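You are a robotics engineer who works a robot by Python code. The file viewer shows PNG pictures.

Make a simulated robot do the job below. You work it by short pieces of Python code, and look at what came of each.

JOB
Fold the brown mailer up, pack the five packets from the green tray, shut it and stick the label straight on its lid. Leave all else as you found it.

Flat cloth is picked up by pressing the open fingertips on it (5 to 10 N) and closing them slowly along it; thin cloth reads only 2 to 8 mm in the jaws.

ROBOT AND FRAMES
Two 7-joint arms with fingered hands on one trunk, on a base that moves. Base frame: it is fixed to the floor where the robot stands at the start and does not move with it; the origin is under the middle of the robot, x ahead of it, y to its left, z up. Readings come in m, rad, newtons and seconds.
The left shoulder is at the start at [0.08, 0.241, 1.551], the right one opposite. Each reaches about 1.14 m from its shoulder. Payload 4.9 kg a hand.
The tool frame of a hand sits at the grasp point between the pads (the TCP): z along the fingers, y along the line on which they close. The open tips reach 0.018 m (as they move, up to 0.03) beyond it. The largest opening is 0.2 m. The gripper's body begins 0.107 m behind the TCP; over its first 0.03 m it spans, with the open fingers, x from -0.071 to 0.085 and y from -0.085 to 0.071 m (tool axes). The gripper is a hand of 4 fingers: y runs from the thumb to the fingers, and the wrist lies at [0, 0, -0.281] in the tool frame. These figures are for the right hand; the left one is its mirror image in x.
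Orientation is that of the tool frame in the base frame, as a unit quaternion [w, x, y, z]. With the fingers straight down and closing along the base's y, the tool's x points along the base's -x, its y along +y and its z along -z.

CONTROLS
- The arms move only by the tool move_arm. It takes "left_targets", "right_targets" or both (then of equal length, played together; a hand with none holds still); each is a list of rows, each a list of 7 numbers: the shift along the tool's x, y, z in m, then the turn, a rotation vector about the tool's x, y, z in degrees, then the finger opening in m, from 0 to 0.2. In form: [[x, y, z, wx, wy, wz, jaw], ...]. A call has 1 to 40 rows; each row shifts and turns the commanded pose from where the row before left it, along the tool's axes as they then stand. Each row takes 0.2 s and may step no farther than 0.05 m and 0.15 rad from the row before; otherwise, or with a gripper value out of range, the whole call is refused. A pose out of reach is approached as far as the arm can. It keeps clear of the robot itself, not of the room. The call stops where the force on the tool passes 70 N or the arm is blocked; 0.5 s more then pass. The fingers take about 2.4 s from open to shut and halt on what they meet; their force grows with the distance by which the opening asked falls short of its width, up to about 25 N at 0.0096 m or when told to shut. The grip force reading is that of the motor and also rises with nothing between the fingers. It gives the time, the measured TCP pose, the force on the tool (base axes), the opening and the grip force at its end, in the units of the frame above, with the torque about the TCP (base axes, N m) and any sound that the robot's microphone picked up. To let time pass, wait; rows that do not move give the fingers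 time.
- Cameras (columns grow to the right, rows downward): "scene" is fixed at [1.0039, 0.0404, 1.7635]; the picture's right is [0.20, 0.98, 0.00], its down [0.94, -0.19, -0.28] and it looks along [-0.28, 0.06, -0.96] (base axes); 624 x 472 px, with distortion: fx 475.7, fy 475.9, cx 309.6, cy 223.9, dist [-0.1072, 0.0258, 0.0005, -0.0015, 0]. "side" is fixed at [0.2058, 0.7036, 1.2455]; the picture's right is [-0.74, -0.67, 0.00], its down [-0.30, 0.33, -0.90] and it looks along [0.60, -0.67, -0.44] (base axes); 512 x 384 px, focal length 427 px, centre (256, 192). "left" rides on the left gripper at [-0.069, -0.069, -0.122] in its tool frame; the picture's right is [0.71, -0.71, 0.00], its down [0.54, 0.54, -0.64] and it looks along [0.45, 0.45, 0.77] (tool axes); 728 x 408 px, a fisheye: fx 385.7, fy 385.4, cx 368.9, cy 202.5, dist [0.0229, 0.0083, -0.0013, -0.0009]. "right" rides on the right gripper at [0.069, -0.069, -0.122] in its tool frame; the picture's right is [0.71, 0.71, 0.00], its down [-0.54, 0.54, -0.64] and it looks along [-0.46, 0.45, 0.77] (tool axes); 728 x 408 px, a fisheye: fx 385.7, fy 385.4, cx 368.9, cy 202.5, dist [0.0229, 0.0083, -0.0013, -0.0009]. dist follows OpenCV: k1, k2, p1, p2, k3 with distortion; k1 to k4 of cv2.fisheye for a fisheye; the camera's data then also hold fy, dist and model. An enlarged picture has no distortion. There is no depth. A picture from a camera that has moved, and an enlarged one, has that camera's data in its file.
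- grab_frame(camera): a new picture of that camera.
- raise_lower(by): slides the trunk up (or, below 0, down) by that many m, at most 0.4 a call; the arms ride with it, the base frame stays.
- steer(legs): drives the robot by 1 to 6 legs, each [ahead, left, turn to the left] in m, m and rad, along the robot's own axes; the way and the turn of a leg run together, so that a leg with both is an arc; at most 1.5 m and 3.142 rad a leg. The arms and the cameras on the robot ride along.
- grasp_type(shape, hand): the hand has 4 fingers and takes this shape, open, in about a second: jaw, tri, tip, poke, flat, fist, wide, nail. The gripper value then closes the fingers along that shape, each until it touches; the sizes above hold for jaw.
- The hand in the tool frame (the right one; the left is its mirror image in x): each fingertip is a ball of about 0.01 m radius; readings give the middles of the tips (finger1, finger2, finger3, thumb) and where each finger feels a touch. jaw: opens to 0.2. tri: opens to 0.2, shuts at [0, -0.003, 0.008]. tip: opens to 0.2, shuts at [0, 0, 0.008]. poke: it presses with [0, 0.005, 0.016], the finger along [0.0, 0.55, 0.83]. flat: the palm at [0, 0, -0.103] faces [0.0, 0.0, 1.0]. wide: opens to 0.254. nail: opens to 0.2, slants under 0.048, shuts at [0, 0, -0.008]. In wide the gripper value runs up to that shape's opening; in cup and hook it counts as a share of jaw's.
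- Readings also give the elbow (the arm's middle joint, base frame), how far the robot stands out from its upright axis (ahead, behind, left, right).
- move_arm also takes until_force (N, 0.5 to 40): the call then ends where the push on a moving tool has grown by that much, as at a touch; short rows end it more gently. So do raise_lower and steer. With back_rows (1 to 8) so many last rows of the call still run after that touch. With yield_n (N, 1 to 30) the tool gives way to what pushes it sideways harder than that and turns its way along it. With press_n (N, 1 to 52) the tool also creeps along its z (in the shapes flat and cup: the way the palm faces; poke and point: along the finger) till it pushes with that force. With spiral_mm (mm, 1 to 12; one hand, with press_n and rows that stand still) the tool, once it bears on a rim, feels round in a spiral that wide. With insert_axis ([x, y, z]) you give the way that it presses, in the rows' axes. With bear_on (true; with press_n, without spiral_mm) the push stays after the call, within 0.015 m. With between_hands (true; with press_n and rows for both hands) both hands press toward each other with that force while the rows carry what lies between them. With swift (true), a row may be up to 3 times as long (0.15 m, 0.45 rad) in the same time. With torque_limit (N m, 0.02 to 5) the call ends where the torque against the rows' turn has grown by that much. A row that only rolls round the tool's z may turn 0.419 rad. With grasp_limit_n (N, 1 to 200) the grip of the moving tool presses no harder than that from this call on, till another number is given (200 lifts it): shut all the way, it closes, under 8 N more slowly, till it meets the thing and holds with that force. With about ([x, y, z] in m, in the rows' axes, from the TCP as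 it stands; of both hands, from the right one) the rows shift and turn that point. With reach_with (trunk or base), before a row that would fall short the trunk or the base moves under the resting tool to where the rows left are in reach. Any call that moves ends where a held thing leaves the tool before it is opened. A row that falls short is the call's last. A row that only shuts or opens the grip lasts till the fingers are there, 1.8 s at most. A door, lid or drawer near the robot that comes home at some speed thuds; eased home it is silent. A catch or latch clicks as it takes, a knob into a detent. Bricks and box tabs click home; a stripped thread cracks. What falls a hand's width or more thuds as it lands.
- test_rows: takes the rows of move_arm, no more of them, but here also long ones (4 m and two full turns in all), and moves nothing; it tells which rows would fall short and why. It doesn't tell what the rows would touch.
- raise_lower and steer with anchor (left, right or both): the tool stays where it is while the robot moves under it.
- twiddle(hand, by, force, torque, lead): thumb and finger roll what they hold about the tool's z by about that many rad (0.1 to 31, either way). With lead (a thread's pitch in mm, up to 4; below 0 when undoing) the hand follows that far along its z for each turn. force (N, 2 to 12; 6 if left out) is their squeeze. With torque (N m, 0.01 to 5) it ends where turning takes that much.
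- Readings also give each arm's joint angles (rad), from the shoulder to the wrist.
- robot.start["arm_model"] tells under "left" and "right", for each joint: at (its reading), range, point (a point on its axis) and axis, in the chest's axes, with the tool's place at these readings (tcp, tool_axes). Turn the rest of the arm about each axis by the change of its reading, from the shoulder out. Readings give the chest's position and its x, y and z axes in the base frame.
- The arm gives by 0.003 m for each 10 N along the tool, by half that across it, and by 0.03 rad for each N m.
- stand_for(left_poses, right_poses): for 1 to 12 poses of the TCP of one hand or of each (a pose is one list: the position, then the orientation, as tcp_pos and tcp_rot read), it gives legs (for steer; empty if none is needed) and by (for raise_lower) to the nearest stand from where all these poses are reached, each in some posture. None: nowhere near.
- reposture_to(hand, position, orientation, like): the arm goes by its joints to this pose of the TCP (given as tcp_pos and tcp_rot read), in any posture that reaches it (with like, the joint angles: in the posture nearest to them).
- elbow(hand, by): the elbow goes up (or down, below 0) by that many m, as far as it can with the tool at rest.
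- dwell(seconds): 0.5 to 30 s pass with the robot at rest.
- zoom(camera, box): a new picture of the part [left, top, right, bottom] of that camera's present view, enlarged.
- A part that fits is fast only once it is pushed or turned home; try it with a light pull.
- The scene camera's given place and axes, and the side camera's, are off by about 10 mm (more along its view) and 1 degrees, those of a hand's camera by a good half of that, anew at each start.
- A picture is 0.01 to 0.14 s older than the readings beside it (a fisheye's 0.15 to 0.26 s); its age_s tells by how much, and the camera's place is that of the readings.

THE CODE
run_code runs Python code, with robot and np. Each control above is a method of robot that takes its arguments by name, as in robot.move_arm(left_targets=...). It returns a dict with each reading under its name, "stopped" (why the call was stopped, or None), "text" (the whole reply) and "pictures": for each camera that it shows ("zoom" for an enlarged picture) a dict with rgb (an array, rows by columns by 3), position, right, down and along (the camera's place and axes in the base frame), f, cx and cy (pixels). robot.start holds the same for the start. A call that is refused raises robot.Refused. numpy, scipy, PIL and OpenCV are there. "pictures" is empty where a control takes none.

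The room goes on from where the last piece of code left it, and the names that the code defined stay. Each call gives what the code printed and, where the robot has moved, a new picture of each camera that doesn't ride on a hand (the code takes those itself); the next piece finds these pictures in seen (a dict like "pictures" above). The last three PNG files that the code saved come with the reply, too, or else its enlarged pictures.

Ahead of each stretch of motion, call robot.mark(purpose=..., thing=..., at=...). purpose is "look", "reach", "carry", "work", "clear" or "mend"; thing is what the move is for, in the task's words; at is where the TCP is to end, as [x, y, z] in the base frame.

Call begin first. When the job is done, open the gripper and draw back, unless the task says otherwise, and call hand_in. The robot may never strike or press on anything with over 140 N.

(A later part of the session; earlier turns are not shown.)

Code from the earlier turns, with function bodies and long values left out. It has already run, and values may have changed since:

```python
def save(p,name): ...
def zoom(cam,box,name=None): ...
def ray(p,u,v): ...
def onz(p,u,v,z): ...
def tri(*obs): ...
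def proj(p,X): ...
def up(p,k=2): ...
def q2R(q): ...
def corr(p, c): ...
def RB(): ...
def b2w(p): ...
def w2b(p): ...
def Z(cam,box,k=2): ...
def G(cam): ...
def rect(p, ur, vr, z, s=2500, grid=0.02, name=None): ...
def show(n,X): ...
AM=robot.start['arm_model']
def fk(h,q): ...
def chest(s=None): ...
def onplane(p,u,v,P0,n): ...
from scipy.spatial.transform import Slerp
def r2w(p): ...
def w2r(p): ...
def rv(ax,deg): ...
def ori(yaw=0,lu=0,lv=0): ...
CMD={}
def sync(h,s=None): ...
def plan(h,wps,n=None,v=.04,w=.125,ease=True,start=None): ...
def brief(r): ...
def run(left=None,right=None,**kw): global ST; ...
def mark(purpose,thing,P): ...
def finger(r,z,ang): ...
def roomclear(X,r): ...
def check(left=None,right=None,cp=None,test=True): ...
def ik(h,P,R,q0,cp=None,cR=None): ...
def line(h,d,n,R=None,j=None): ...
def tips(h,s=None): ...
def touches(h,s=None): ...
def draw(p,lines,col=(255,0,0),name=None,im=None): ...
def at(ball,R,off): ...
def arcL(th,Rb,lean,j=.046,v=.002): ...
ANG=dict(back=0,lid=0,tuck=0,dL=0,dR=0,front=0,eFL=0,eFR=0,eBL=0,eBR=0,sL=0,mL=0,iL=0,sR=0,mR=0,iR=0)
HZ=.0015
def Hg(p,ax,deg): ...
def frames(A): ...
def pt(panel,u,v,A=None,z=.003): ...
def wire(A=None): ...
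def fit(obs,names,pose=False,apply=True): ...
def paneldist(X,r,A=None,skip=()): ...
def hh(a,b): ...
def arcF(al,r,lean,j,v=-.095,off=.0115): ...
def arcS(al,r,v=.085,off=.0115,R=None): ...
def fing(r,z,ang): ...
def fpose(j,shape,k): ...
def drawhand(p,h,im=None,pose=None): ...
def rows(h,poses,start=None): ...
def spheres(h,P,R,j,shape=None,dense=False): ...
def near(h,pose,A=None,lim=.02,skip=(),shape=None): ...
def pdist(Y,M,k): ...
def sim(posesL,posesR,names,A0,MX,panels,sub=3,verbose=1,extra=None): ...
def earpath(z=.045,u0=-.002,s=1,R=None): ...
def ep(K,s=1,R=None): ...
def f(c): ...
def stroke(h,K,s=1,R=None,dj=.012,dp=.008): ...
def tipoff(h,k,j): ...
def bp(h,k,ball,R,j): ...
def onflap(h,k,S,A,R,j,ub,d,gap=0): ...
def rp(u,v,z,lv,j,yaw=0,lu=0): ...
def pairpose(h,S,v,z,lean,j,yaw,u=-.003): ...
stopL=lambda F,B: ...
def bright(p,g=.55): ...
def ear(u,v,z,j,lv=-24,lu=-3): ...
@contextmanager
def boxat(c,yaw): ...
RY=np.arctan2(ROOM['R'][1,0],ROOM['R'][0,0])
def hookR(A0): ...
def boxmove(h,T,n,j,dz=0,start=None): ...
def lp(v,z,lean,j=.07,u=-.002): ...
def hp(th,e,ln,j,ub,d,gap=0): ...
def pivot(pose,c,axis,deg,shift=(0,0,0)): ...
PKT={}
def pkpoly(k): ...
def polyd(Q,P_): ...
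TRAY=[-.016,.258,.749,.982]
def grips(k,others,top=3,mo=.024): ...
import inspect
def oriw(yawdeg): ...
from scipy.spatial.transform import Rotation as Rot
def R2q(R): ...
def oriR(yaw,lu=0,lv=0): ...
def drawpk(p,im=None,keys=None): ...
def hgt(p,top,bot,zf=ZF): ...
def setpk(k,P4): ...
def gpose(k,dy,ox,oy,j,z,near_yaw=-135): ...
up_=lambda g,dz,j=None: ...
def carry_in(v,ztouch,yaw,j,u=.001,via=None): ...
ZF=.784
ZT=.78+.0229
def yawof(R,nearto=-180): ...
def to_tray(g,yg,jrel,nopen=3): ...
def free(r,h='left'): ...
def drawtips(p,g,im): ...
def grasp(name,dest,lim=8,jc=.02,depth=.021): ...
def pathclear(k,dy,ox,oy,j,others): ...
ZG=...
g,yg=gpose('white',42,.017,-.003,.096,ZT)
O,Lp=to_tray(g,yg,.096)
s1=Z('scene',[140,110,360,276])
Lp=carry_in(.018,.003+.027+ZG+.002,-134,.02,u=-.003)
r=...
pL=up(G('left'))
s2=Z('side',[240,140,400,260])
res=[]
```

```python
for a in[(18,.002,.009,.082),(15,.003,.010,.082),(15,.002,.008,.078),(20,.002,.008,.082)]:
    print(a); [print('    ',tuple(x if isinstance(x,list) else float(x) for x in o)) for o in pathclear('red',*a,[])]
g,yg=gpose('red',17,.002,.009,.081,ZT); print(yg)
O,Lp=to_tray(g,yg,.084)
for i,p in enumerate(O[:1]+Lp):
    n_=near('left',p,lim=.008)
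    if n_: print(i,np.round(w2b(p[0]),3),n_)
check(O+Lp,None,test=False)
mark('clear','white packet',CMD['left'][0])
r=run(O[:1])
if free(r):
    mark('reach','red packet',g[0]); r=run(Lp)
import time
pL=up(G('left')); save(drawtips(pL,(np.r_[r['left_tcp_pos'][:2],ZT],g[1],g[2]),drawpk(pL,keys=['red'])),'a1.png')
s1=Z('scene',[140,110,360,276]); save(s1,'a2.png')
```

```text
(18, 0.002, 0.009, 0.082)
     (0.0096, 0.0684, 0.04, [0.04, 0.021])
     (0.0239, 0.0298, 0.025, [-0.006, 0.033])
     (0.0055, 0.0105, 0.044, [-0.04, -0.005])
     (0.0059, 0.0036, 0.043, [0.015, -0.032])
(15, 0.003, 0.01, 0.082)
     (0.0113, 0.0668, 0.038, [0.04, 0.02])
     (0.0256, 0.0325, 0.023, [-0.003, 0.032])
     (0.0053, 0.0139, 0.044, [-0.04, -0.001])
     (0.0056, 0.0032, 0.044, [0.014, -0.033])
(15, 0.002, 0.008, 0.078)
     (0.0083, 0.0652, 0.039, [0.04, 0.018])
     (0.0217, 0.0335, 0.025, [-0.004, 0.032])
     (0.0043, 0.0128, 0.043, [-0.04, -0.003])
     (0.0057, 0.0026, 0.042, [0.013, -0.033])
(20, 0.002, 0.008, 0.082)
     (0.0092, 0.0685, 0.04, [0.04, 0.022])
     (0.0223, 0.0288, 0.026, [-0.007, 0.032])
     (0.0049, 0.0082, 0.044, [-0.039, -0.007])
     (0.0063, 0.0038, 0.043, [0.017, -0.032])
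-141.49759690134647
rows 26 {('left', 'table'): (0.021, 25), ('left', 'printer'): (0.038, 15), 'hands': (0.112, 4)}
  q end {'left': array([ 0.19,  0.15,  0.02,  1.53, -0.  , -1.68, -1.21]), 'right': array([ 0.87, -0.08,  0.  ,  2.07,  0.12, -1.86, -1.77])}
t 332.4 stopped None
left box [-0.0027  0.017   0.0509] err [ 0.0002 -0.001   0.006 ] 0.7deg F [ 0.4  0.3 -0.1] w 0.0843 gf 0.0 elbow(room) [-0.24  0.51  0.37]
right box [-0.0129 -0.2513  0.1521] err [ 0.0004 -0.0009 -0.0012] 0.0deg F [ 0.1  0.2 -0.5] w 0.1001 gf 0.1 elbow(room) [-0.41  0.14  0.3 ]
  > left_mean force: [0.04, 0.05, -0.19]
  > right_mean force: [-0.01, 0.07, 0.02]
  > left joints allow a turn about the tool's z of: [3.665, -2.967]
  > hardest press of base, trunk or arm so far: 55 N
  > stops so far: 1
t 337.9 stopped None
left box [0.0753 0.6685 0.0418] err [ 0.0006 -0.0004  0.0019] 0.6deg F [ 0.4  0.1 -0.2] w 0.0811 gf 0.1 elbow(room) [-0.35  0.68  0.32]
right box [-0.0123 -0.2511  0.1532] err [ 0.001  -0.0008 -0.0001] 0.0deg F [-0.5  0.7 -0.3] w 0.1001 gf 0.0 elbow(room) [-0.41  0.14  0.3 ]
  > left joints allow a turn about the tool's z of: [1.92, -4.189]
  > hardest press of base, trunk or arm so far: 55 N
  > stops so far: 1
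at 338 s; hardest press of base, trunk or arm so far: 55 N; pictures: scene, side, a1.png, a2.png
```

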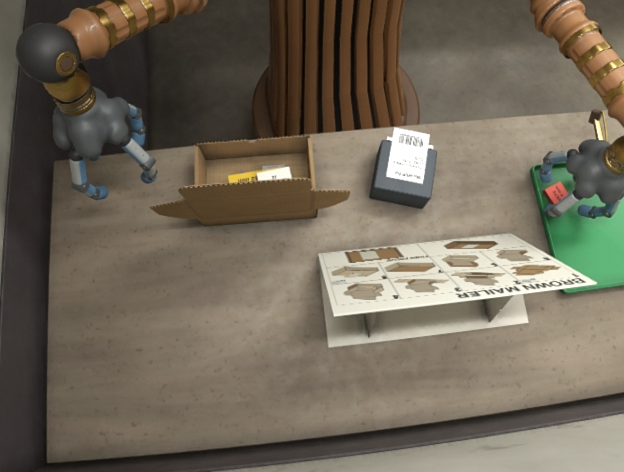

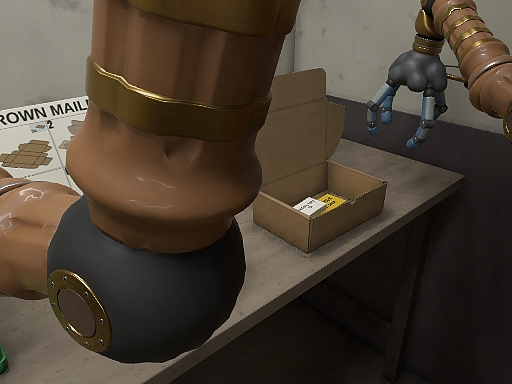

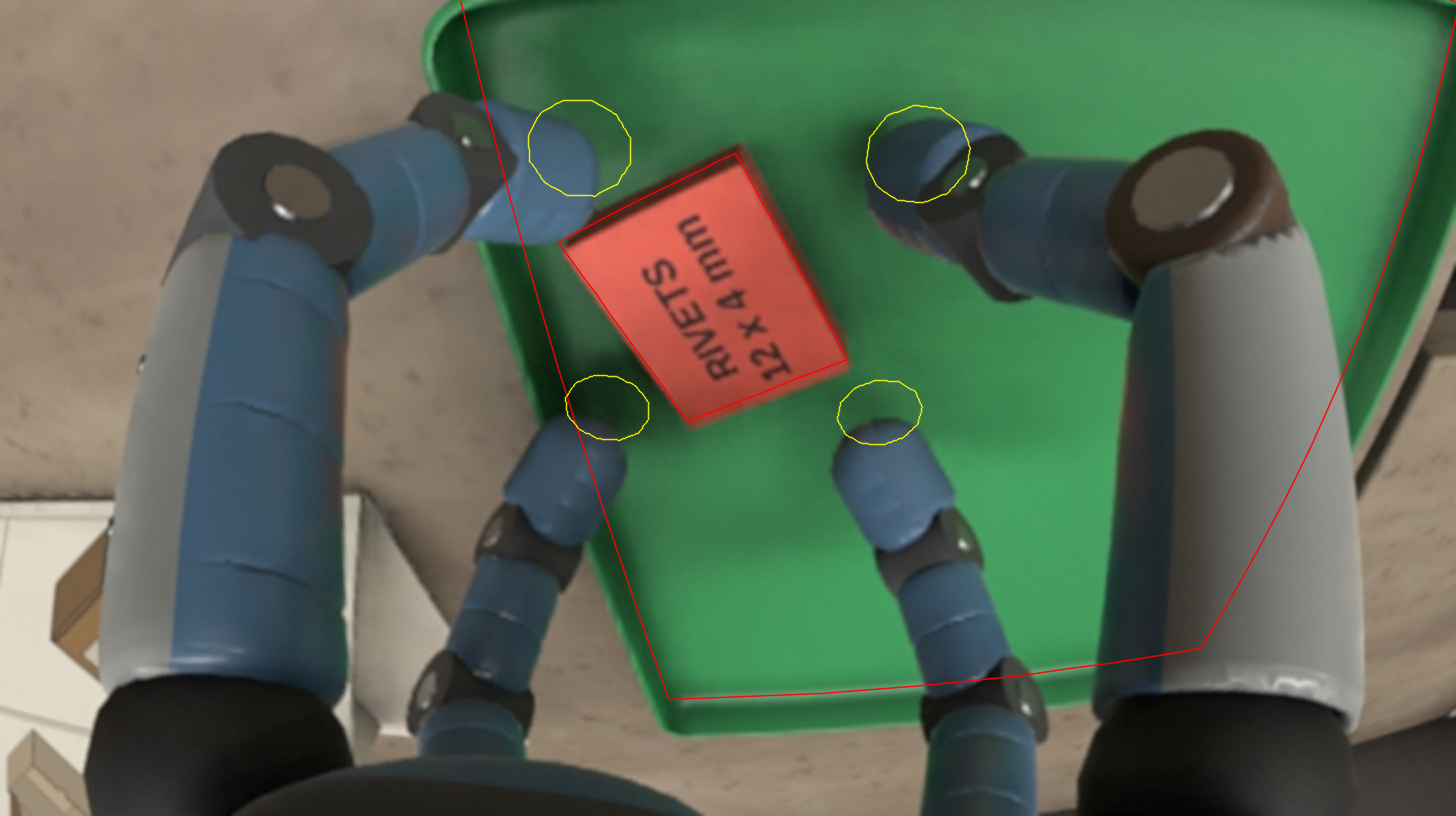

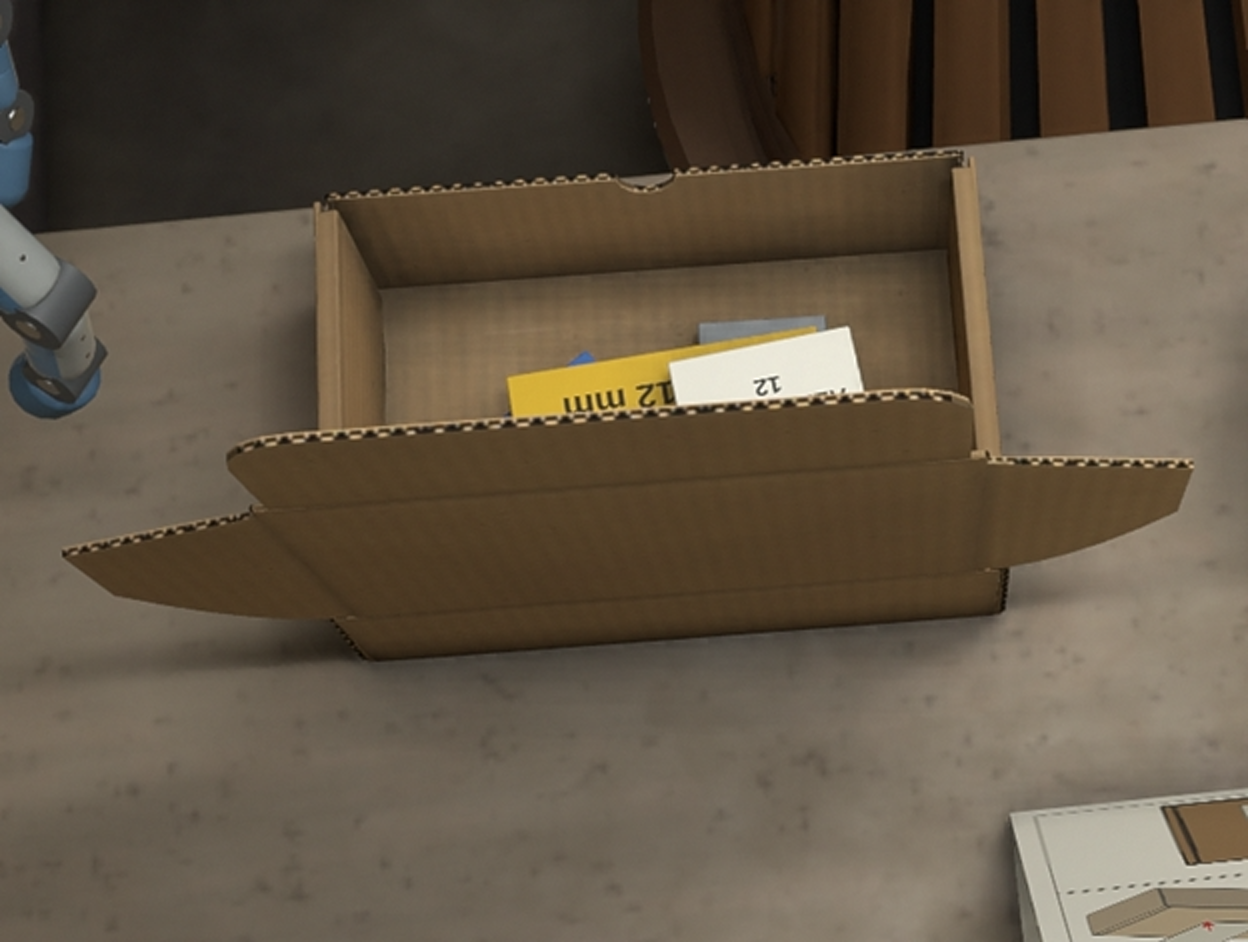

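```python
r=run(line('left',[.001,.001,-.022],5),until_force=2.5)
z=r['left_tcp_pos'][2]-.78; print(z)
if z<.0248:
    r=run(line('left',[0,0,0],1,j=.02),grasp_limit_n=8,press_n=2); print(r['left_fingertips']); ZG=r['left_tcp_pos'][2]-ZF
    if r['left_grip_width']>.035 and r['left_gripper_force']>5:
        mark('carry','red packet',b2w([0,-.04,.05])); P0,R0,j0=CMD['left']
        r=run([(P0+[0,0,z],R0,j0) for z in(.006,.016,.03)]); print(r['left_fingertips'])
pL=up(G('left')); save(pL,'a1.png')
print([np.round(w2b(onz(s1,*x,.78+.0435)),4) for x in[(669,363),(849,326)]])
```

```text
t 339.3 stopped stopped in row 5 (left hand): the force on the tool changed by as much as was asked; the commanded pose now lies on the row's line, as far along as the tool got
left box [0.0749 0.6689 0.0292] err [0. 0. 0.] 0.0deg F [0.5 0.9 0. ] w 0.0817 gf 0.1 elbow(room) [-0.35  0.68  0.32]
right box [-0.0123 -0.2512  0.1531] err [ 0.001  -0.0009 -0.0002] 0.0deg F [-0.6  0.  -0.6] w 0.1001 gf 0.1 elbow(room) [-0.41  0.14  0.3 ]
  > left joints allow a turn about the tool's z of: [1.92, -4.189]
  > hardest press of base, trunk or arm so far: 55 N
  > stops so far: 1
  > stopped in row 5 (left hand): the force on the tool changed by as much as was asked; the commanded pose now lies on the row's line, as far along as the tool got
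0.029200000000000004
[array([-0.0172,  0.0018,  0.0435]), array([-0.0267,  0.0704,  0.0435])]
at 339 s; hardest press of base, trunk or arm so far: 55 N; pictures: scene, side, a1.png
```

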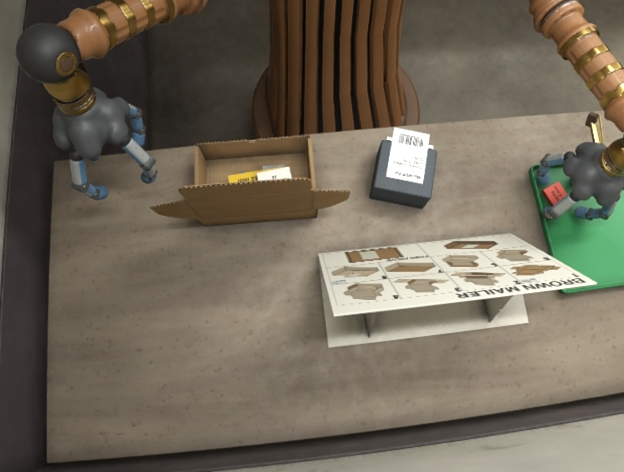

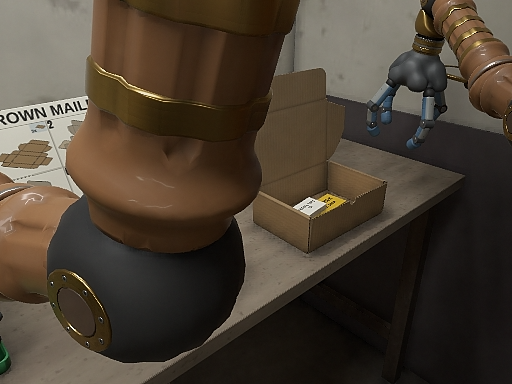

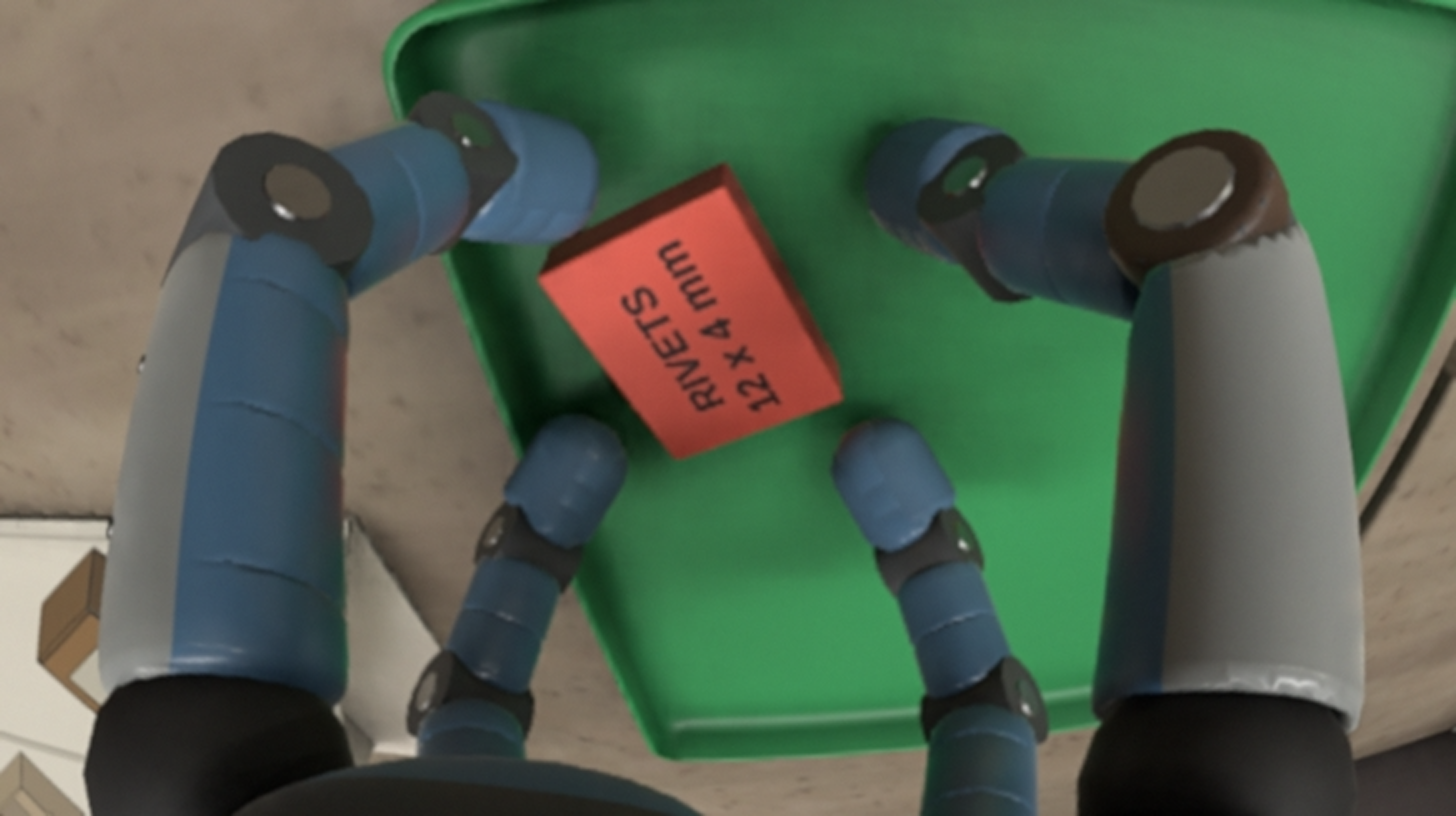

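```python
r=run(line('left',[.0005,.002,-.009],3),until_force=3)
z=r['left_tcp_pos'][2]-.78; print(z)
if z<.0252:
    r=run(line('left',[0,0,0],1,j=.02),grasp_limit_n=8,press_n=2); print(r['left_fingertips']); ZG=r['left_tcp_pos'][2]-ZF
pL=up(G('left')); save(pL,'a1.png')
```

```text
t 340.6 stopped stopped in row 3 (left hand): the force on the tool changed by as much as was asked; the commanded pose now lies on the row's line, as far along as the tool got
left box [0.0751 0.6697 0.0236] err [0. 0. 0.] 0.0deg F [-1.1  0.3  0.6] w 0.0816 gf 0.0 elbow(room) [-0.35  0.68  0.32]
right box [-0.012  -0.251   0.1532] err [ 0.0013 -0.0007 -0.0001] 0.0deg F [-0.  -0.5 -0.2] w 0.1001 gf 0.1 elbow(room) [-0.41  0.14  0.3 ]
  > left_touch: [-, [-0.0049, 0.0685, 0.0015], -, -]
  > left joints allow a turn about the tool's z of: [1.92, -4.189]
  > hardest press of base, trunk or arm so far: 55 N
  > stops so far: 1
  > stopped in row 3 (left hand): the force on the tool changed by as much as was asked; the commanded pose now lies on the row's line, as far along as the tool got
0.023599999999999954
t 342.8 stopped None
left box [0.0762 0.6681 0.0237] err [0. 0. 0.] 0.0deg F [0.1 0.1 1.6] w 0.0474 gf 8.3 elbow(room) [-0.35  0.68  0.32]
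right box [-0.0123 -0.2511  0.1531] err [ 0.001  -0.0008 -0.0002] 0.0deg F [-0.  -0.7 -0.1] w 0.1001 gf 0.1 elbow(room) [-0.41  0.14  0.3 ]
  > left_touch: [[-0.0333, -0.0013, 0.0082], [0.0005, 0.0261, 0.009], [0.0272, -0.0017, 0.0082], [-0.0015, -0.0194, 0.0067]]
  > left joints allow a turn about the tool's z of: [1.92, -4.189]
  > hardest press of base, trunk or arm so far: 55 N
  > stops so far: 1
[[-0.0396, -0.0016, 0.0079], [-0.0002, 0.0323, 0.0076], [0.0357, -0.0012, 0.0069], [0.0, -0.028, 0.0067]]
at 343 s; hardest press of base, trunk or arm so far: 55 N; pictures: scene, side, a1.png
```

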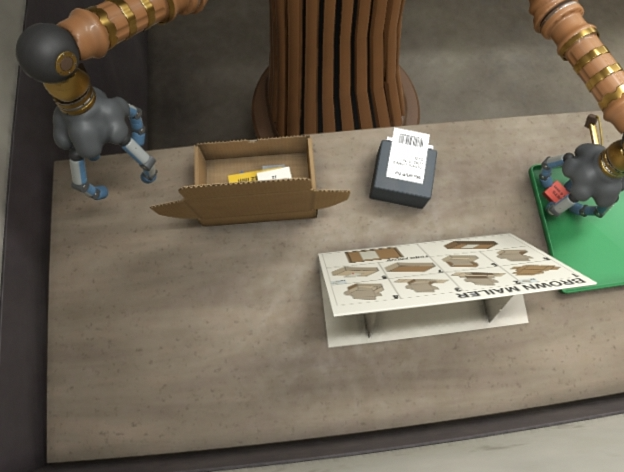

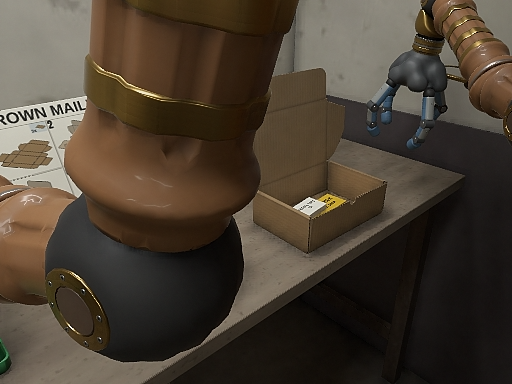

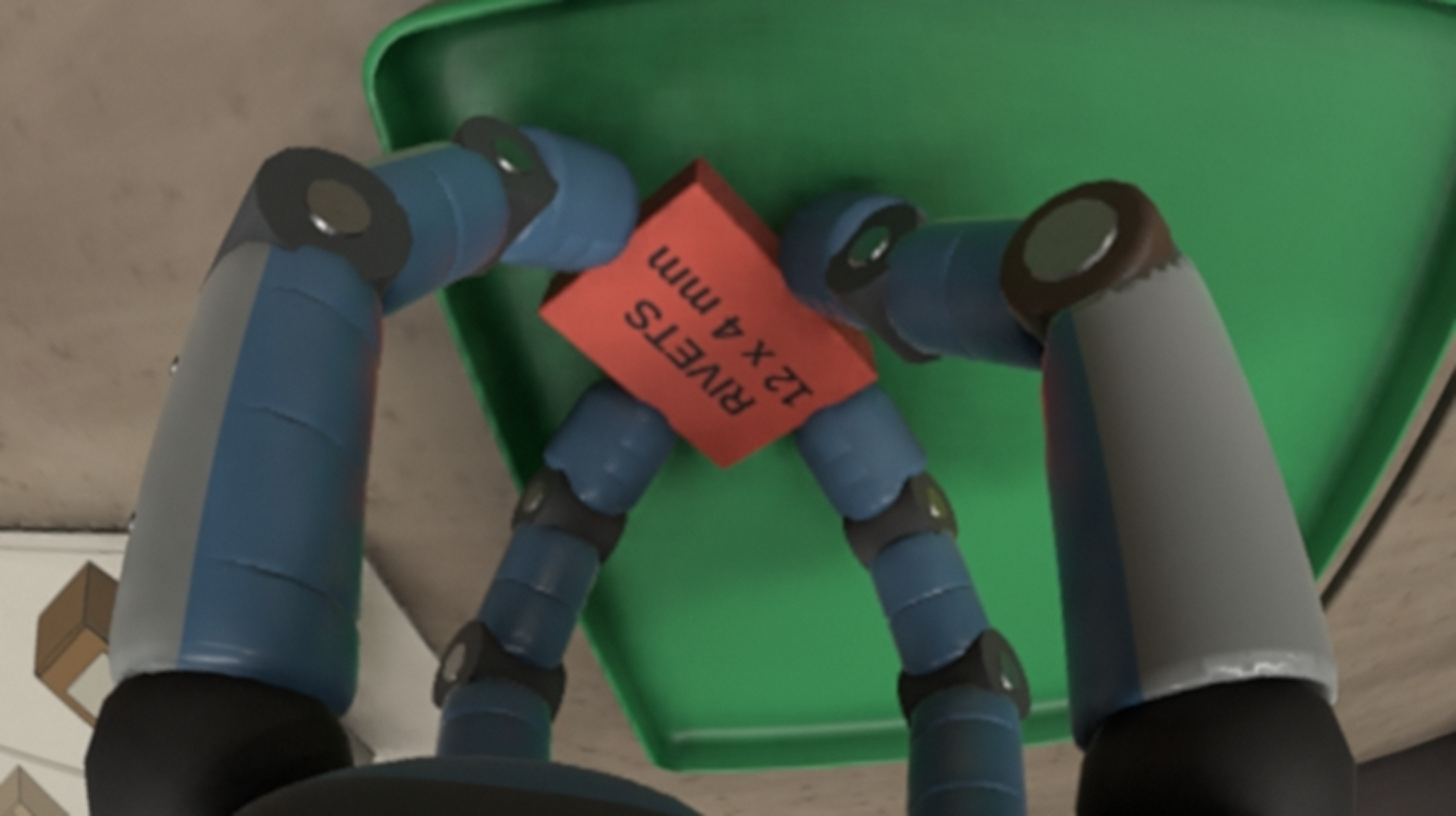

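```python
mark('carry','red packet',b2w([0,-.041,.05])); P0,R0,j0=CMD['left']
Lf=[(P0+[0,0,z],R0,j0) for z in(.006,.016,.03)]
old=CMD['left']; CMD['left']=list(Lf[-1]); Lp=carry_in(-.041,.003+.027+ZG+.001,-225,.02,u=0.001); CMD['left']=old
check(Lf+Lp,None,test=False)
r=run(Lf+Lp)
if not r['stopped']: r=run(line('left',[0,0,-.014],4),until_force=2.5)
print(r['left_fingertips'])
pL=up(G('left')); save(pL,'a1.png')
s2=Z('side',[240,140,400,260]); save(s2,'a3.png')
```

```text
rows 31 {('left', 'table'): (0.011, 0), 'hands': (0.053, 29)}
  q end {'left': array([-1.03,  0.57, -0.  ,  0.97,  0.  , -1.53, -1.45]), 'right': array([ 0.87, -0.07,  0.  ,  2.06,  0.12, -1.85, -1.78])}
t 350.1 stopped None
left box [ 0.0004 -0.0393  0.0589] err [-0.0004  0.0017  0.0002] 0.2deg F [ 0.2 -0.4 -1.2] w 0.0488 gf 8.4 elbow(room) [-0.22  0.46  0.41]
right box [-0.0129 -0.2514  0.1525] err [ 0.0004 -0.001  -0.0008] 0.0deg F [-0.2 -0.   0.2] w 0.1001 gf 0.2 elbow(room) [-0.41  0.14  0.3 ]
  > left_touch: [[-0.0319, -0.0016, 0.0065], [-0.0006, 0.0225, 0.007], [0.0282, -0.0025, 0.0071], [0.0001, -0.0217, 0.0074]]
  > left joints allow a turn about the tool's z of: [1.92, -4.538]
  > hardest press of base, trunk or arm so far: 55 N
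  > stops so far: 1
t 351.6 stopped stopped in row 4 (left hand): the force on the tool changed by as much as was asked; the commanded pose now lies on the row's line, as far along as the tool got
left box [ 0.0014 -0.0409  0.0489] err [0. 0. 0.] 0.0deg F [ 0.  -0.2  0.6] w 0.049 gf 7.8 elbow(room) [-0.23  0.46  0.41]
right box [-0.0128 -0.2514  0.1525] err [ 0.0005 -0.001  -0.0008] 0.0deg F [0.2 0.5 0.2] w 0.1001 gf 0.0 elbow(room) [-0.41  0.14  0.3 ]
  > left_touch: [[-0.032, -0.0026, 0.0065], [0.0006, 0.0229, 0.0067], [0.028, -0.003, 0.0066], [0.0001, -0.022, 0.0074]]
  > left joints allow a turn about the tool's z of: [1.92, -4.538]
  > hardest press of base, trunk or arm so far: 55 N
  > stops so far: 1
  > stopped in row 4 (left hand): the force on the tool changed by as much as was asked; the commanded pose now lies on the row's line, as far along as the tool got
[[-0.0399, -0.0021, 0.0069], [-0.0005, 0.0309, 0.0068], [0.0355, -0.003, 0.0078], [-0.0003, -0.0291, 0.0064]]
at 352 s; hardest press of base, trunk or arm so far: 55 N; pictures: scene, side, a1.png, a3.png
```

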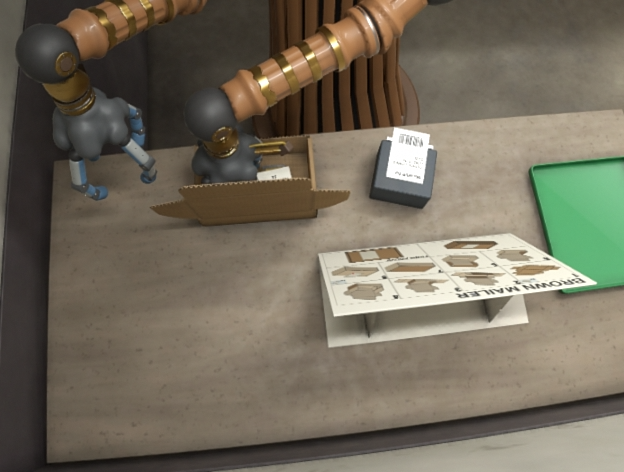

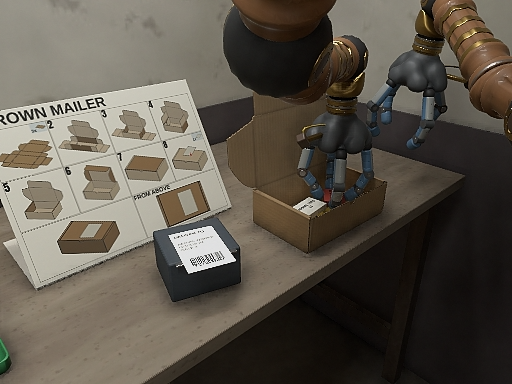

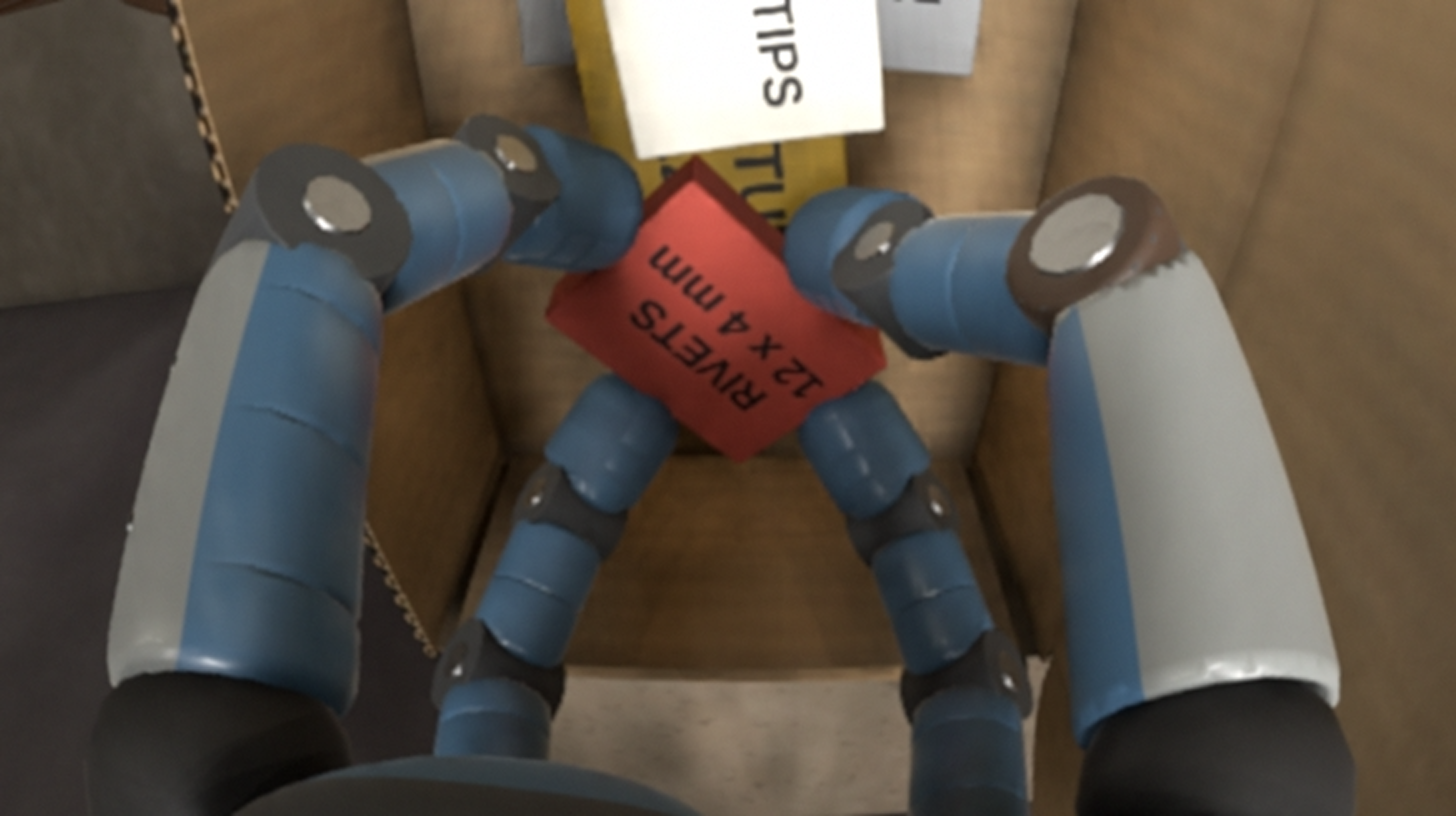

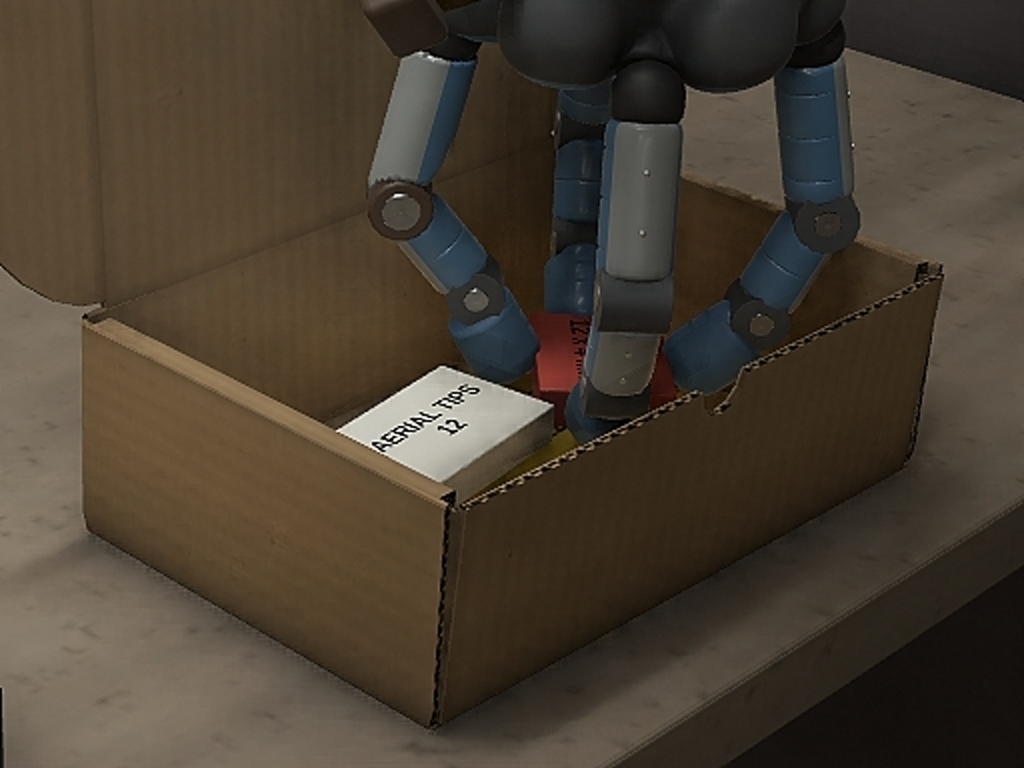

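```python
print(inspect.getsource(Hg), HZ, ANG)
# wall top edges from the scene picture
for nm,x in[('R in front',(335,211)),('R in back',(343,427)),('R out front',(315,206)),('L in front',(952,169)),('L in back',(976,452)),('L out front',(973,160)),('L out back',(1000,455)),('front R',(329,197)),('front L',(962,155))]:
    print(nm,np.round(w2b(onz(s1,*x,.78+.079)),4))
F=frames(ANG); print('hinge',(F['lid']@[.151,0,HZ,1])[:3],'tuck crease',(F['lid']@[.301,0,HZ,1])[:3],'front top',(F['front']@[-.151,0,HZ,1])[:3])
def toolR(h,z,c):
    z=np.array(z,float); z/=np.linalg.norm(z); c=np.array(c,float); c-=z*(c@z); c/=np.linalg.norm(c); k=np.cross(z,c)
    x,y=((c+k),(k-c)) if h=='right' else ((k-c),-(c+k))
    return RB()@np.c_[x/2**.5,y/2**.5,z]
def dustpose(h,A,j,a=.108,w=.045,lam=20,back=0,cam=None):
    s=1 if h=='left' else -1; M=frames(A)['dL' if s>0 else 'dR']; ea=M[:3,0]; ew=s*M[:3,1]; n=M[:3,2]; l=np.radians(lam)
    z=-(np.cos(l)*ea+np.sin(l)*ew); wp=np.cos(l)*ew-np.sin(l)*ea
    c={'in':-wp,'out':wp,'front':n,'back':-n}[cam or('in' if s>0 else 'front')]
    C=(M@[.151+a,s*(.11+w),HZ,1])[:3]; return (b2w(C-z*(.008+back)),toolR(h,z,c),j)
def AA(**k): return {**ANG,**k}
for lid,d in[(3.4,0),(3.4,50),(3.4,100),(30,100),(50,100),(57,100),(62,97)]:
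    A=AA(lid=lid,dL=d,dR=d)
    for h in('left','right'):
        p=dustpose(h,A,.012); print(lid,d,h,np.round(w2b(p[0]),3),near(h,p,A,lim=.015,skip=('dL','dR')))
    print('   open',near('left',dustpose('left',A,.04),A,lim=.012,skip=('dL','dR')))
```

```text
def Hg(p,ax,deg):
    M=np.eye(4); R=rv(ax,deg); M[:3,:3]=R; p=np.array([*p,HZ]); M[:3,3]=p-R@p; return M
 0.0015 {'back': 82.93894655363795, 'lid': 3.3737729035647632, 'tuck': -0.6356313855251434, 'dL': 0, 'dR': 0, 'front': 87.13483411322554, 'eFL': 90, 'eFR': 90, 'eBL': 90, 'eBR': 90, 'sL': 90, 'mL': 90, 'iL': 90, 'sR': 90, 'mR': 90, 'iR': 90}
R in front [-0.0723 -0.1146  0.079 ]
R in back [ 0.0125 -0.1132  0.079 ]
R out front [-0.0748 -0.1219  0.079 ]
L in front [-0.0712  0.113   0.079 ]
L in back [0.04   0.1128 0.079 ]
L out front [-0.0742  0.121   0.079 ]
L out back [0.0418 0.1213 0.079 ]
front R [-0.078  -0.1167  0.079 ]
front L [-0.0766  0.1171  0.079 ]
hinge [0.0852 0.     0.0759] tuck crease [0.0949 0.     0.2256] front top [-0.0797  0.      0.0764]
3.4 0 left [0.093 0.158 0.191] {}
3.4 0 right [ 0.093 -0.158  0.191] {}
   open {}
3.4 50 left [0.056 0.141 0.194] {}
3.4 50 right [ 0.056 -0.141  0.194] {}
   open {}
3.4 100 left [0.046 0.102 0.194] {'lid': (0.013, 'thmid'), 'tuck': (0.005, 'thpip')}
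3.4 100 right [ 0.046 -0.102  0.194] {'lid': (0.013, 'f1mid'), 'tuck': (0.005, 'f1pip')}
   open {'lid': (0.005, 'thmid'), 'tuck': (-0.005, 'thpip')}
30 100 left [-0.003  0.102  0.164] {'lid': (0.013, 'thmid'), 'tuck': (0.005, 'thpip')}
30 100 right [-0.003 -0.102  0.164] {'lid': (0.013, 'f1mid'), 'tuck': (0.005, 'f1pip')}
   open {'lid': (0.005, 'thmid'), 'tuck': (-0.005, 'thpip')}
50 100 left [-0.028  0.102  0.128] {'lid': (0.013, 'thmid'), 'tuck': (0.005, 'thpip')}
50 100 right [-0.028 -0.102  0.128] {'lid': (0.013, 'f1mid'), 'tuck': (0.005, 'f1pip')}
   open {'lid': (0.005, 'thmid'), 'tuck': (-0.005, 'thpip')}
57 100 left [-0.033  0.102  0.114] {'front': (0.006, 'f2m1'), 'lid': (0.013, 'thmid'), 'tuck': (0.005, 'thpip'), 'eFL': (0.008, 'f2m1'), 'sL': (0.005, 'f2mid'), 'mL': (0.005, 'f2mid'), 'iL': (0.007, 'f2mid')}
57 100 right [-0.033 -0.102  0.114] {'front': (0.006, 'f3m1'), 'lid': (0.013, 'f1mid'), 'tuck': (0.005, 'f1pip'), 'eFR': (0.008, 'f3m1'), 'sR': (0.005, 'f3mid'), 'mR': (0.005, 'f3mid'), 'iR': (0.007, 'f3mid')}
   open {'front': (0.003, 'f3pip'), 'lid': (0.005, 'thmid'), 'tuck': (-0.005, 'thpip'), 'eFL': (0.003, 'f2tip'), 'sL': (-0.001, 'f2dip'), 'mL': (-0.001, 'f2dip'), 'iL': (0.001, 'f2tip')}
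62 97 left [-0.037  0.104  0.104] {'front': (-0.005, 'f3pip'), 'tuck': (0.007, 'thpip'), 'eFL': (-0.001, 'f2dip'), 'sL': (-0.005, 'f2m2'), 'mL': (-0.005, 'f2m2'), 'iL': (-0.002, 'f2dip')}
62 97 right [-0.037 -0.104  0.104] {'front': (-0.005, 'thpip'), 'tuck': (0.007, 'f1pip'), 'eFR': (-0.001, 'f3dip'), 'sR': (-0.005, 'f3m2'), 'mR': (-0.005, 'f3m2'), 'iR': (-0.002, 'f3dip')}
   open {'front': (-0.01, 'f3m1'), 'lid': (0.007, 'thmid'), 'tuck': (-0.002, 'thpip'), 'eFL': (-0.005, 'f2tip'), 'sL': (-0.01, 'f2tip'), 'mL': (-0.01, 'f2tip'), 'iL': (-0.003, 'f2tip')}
at 352 s; hardest press of base, trunk or arm so far: 55 N; pictures: none, as the robot has not moved
```

```python
def LA(gam,th,d=92): return AA(lid=180-gam-ANG['back'],tuck=th,dL=d,dR=d)
def elR(h,el,cam='up'):
    e=np.radians(el); z=[np.cos(e),0,-np.sin(e)]; upv=np.array([np.sin(e),0,np.cos(e)])
    return toolR(h,z,{'up':upv,'down':-upv,'left':[0,1,0],'right':[0,-1,0]}[cam]),np.array(z),upv
def tuckpinch(A,t,el,j,v=0,back=0):
    R,z,upv=elR('left',el); C=(frames(A)['tuck']@[.301+t,v,HZ,1])[:3]; return (b2w(C-z*(.008+back)),R,j)
def tuckpush(A,t,el,j,v=0,gap=0):
    R,z,upv=elR('left',el); C=(frames(A)['tuck']@[.301+t,v,-.0108-gap,1])[:3]; return (b2w(C-upv*(j/2+.01)/2**.5-z*.008),R,j)
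def stoppose(v=-.03,z=.05,lean=14,j=.11,gap=.001,yaw=-45):
    R=ori(yaw,lean,0); T=sorted([RB().T@R@tipoff('right',k,j) for k in range(4)],key=lambda t:t[0]); m=(T[0]+T[1])/2
    M=frames(ANG)['back']; C=(M@[.076+z,v,-.0113-gap,1])[:3]; return (b2w(C-m),R,j)
LABC=np.array([[.589,.3235,.856],[.6167,.3941,.856],[.7214,.3497,.856],[.6918,.2787,.856]])
la=np.radians(-23.4); lz=np.array([np.cos(la),np.sin(la),0])
KL=[('L1',dustpose('left',ANG,.05,back=.04)),('L2',dustpose('left',AA(dL=100),.012)),('L3',dustpose('left',LA(42,0),.03,back=.04)),('L4',tuckpinch(LA(42,0),.056,42,.012)),('L5',tuckpinch(LA(40,60),.056,-20,.012)),('L6',tuckpush(LA(22,107),.033,28,.05)),
 ('L7',(LABC[:2].mean(0)+lz*.004,toolR('left',RB().T@lz,[0,0,1]),.04)),('L8',(b2w([-.053,-.019,.10]),elR('left',12)[0],.012))]
KR=[('R1',dustpose('right',ANG,.05,back=.04)),('R2',dustpose('right',AA(dR=100),.012)),('R3',dustpose('right',LA(42,0),.03,back=.04)),('R4',stoppose()),('R5',(b2w([-.04,0,.097]),ori(-45),.08))]
print(near('right',stoppose(),LA(42,0),lim=.02)); print(near('left',KL[4][1],LA(40,60),lim=.02)); print(near('left',KL[5][1],LA(22,107),lim=.02))
def evalstand(bx,by,cz,verbose=False):
    cp=np.array([bx+.005,by+.002,cz]); out=[]
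    for h,K in(('left',KL),('right',KR)):
        q=np.array([0,.3,0,1.4,0,-1.6,.8 if h=='left' else -.6]); rg=np.array(AM[h]['range']); prev=K[0][1]
        for nm,p in K:
            sl=Slerp([0,1],Rot.from_matrix([prev[1],p[1]]))
            for t in(.33,.66,1,1): q,e,pts=ik(h,prev[0]+(p[0]-prev[0])*t,sl(t).as_matrix(),q,cp=cp,cR=np.eye(3))
            prev=p; mg=np.minimum(q-rg[:,0],rg[:,1]-q); mg[3]-=.3
            out.append((nm,round(float(mg.min()),2),int(mg.argmin()),round(float(e),3)))
            if verbose: print('   ',nm,np.round(q,2),round(e,3),'elbow',np.round(w2r(pts[3]),2),'wrist r',round(np.linalg.norm((pts[5]-cp)[:2]),2))
    return out
for st in[(-.05,.08,1.53),(-.12,.08,1.45),(-.05,.05,1.45),(0.0,.08,1.53),(-.1,.05,1.38)]:
    o=evalstand(*st); print(st,sorted(o,key=lambda x:x[1])[:4],[x for x in o if x[3]>0])
evalstand(-.05,.08,1.48,True);
```

```text
{'back': (0.0, 'f1dip'), 'lid': (0.0, 'f1dip')}
{'tuck': (-0.001, 'f1tip')}
{'front': (0.001, 'f2tip'), 'tuck': (-0.0, 'thtip')}
(-0.05, 0.08, 1.53) [('R4', -0.03, 3, 0.046), ('L3', 0.0, 6, 0.0), ('L6', 0.0, 1, 0.019), ('L7', 0.0, 0, 0.0)] [('L6', 0.0, 1, 0.019), ('R4', -0.03, 3, 0.046)]
(-0.12, 0.08, 1.45) [('R4', -0.03, 3, 0.068), ('L6', 0.0, 1, 0.049), ('L7', 0.0, 6, 0.0), ('R1', 0.06, 5, 0.0)] [('L6', 0.0, 1, 0.049), ('R4', -0.03, 3, 0.068)]
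(-0.05, 0.05, 1.45) [('R4', -0.03, 3, 0.024), ('R1', 0.0, 5, 0.0), ('L1', 0.01, 5, 0.0), ('L3', 0.06, 6, 0.0)] [('R4', -0.03, 3, 0.024)]
(0.0, 0.08, 1.53) [('R4', -0.03, 3, 0.014), ('L3', 0.0, 6, 0.0), ('L6', 0.0, 1, 0.021), ('L7', 0.0, 6, 0.0)] [('L6', 0.0, 1, 0.021), ('R4', -0.03, 3, 0.014)]
(-0.1, 0.05, 1.38) [('R4', -0.03, 3, 0.039), ('R1', 0.0, 5, 0.0), ('R5', 0.0, 5, 0.0), ('L1', 0.01, 5, 0.0)] [('R4', -0.03, 3, 0.039)]
    L1 [-0.08  0.78  0.02  1.09  0.35 -1.93  0.85] 0 elbow [-0.33  0.38  0.41] wrist r 0.85
    L2 [-0.39  0.45  0.04  1.58 -0.14 -1.77  2.71] 0 elbow [-0.44  0.31  0.32] wrist r 0.66
    L3 [-0.16 -0.29 -0.25  1.9  -0.64 -0.51  3.  ] 0 elbow [-0.76  0.37  0.26] wrist r 0.37
    L4 [-0.59 -0.01 -0.1   2.06 -0.43 -1.32  2.87] 0 elbow [-0.64  0.35  0.25] wrist r 0.4
    L5 [ 1.23 -0.67 -0.87  1.27 -0.83  1.02  2.52] 0 elbow [-0.7   0.12  0.33] wrist r 0.33
    L6 [ 0.5  -0.37 -0.91  1.75 -0.79 -0.51  2.93] 0 elbow [-0.76  0.27  0.27] wrist r 0.35
    L7 [-1.09 -0.41  0.91  1.38 -0.36  0.54  3.  ] 0 elbow [-0.73  0.52  0.28] wrist r 0.55
    L8 [ 0.97 -0.59 -1.02  1.56 -0.39  0.09  2.23] 0 elbow [-0.75  0.15  0.32] wrist r 0.35
    R1 [ 0.24  0.63 -0.14  1.36  0.48 -2.01 -0.58] 0 elbow [-0.33 -0.14  0.36] wrist r 0.83
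    R2 [-0.16  0.35 -0.01  1.74 -0.14 -1.84  1.2 ] 0 elbow [-0.44 -0.06  0.29] wrist r 0.65
    R3 [-0.3  -0.38 -0.07  1.97 -0.88 -0.64  1.76] 0 elbow [-0.74 -0.15  0.27] wrist r 0.36
    R4 [-0.14  0.98 -0.06  0.3   0.12 -1.45 -0.51] 0.029 elbow [-0.24 -0.01  0.49] wrist r 0.86
    R5 [-0.29  0.33 -0.03  1.54  0.01 -1.88 -0.34] 0 elbow [-0.45 -0.03  0.29] wrist r 0.64
at 352 s; hardest press of base, trunk or arm so far: 55 N; pictures: none, as the robot has not moved
```

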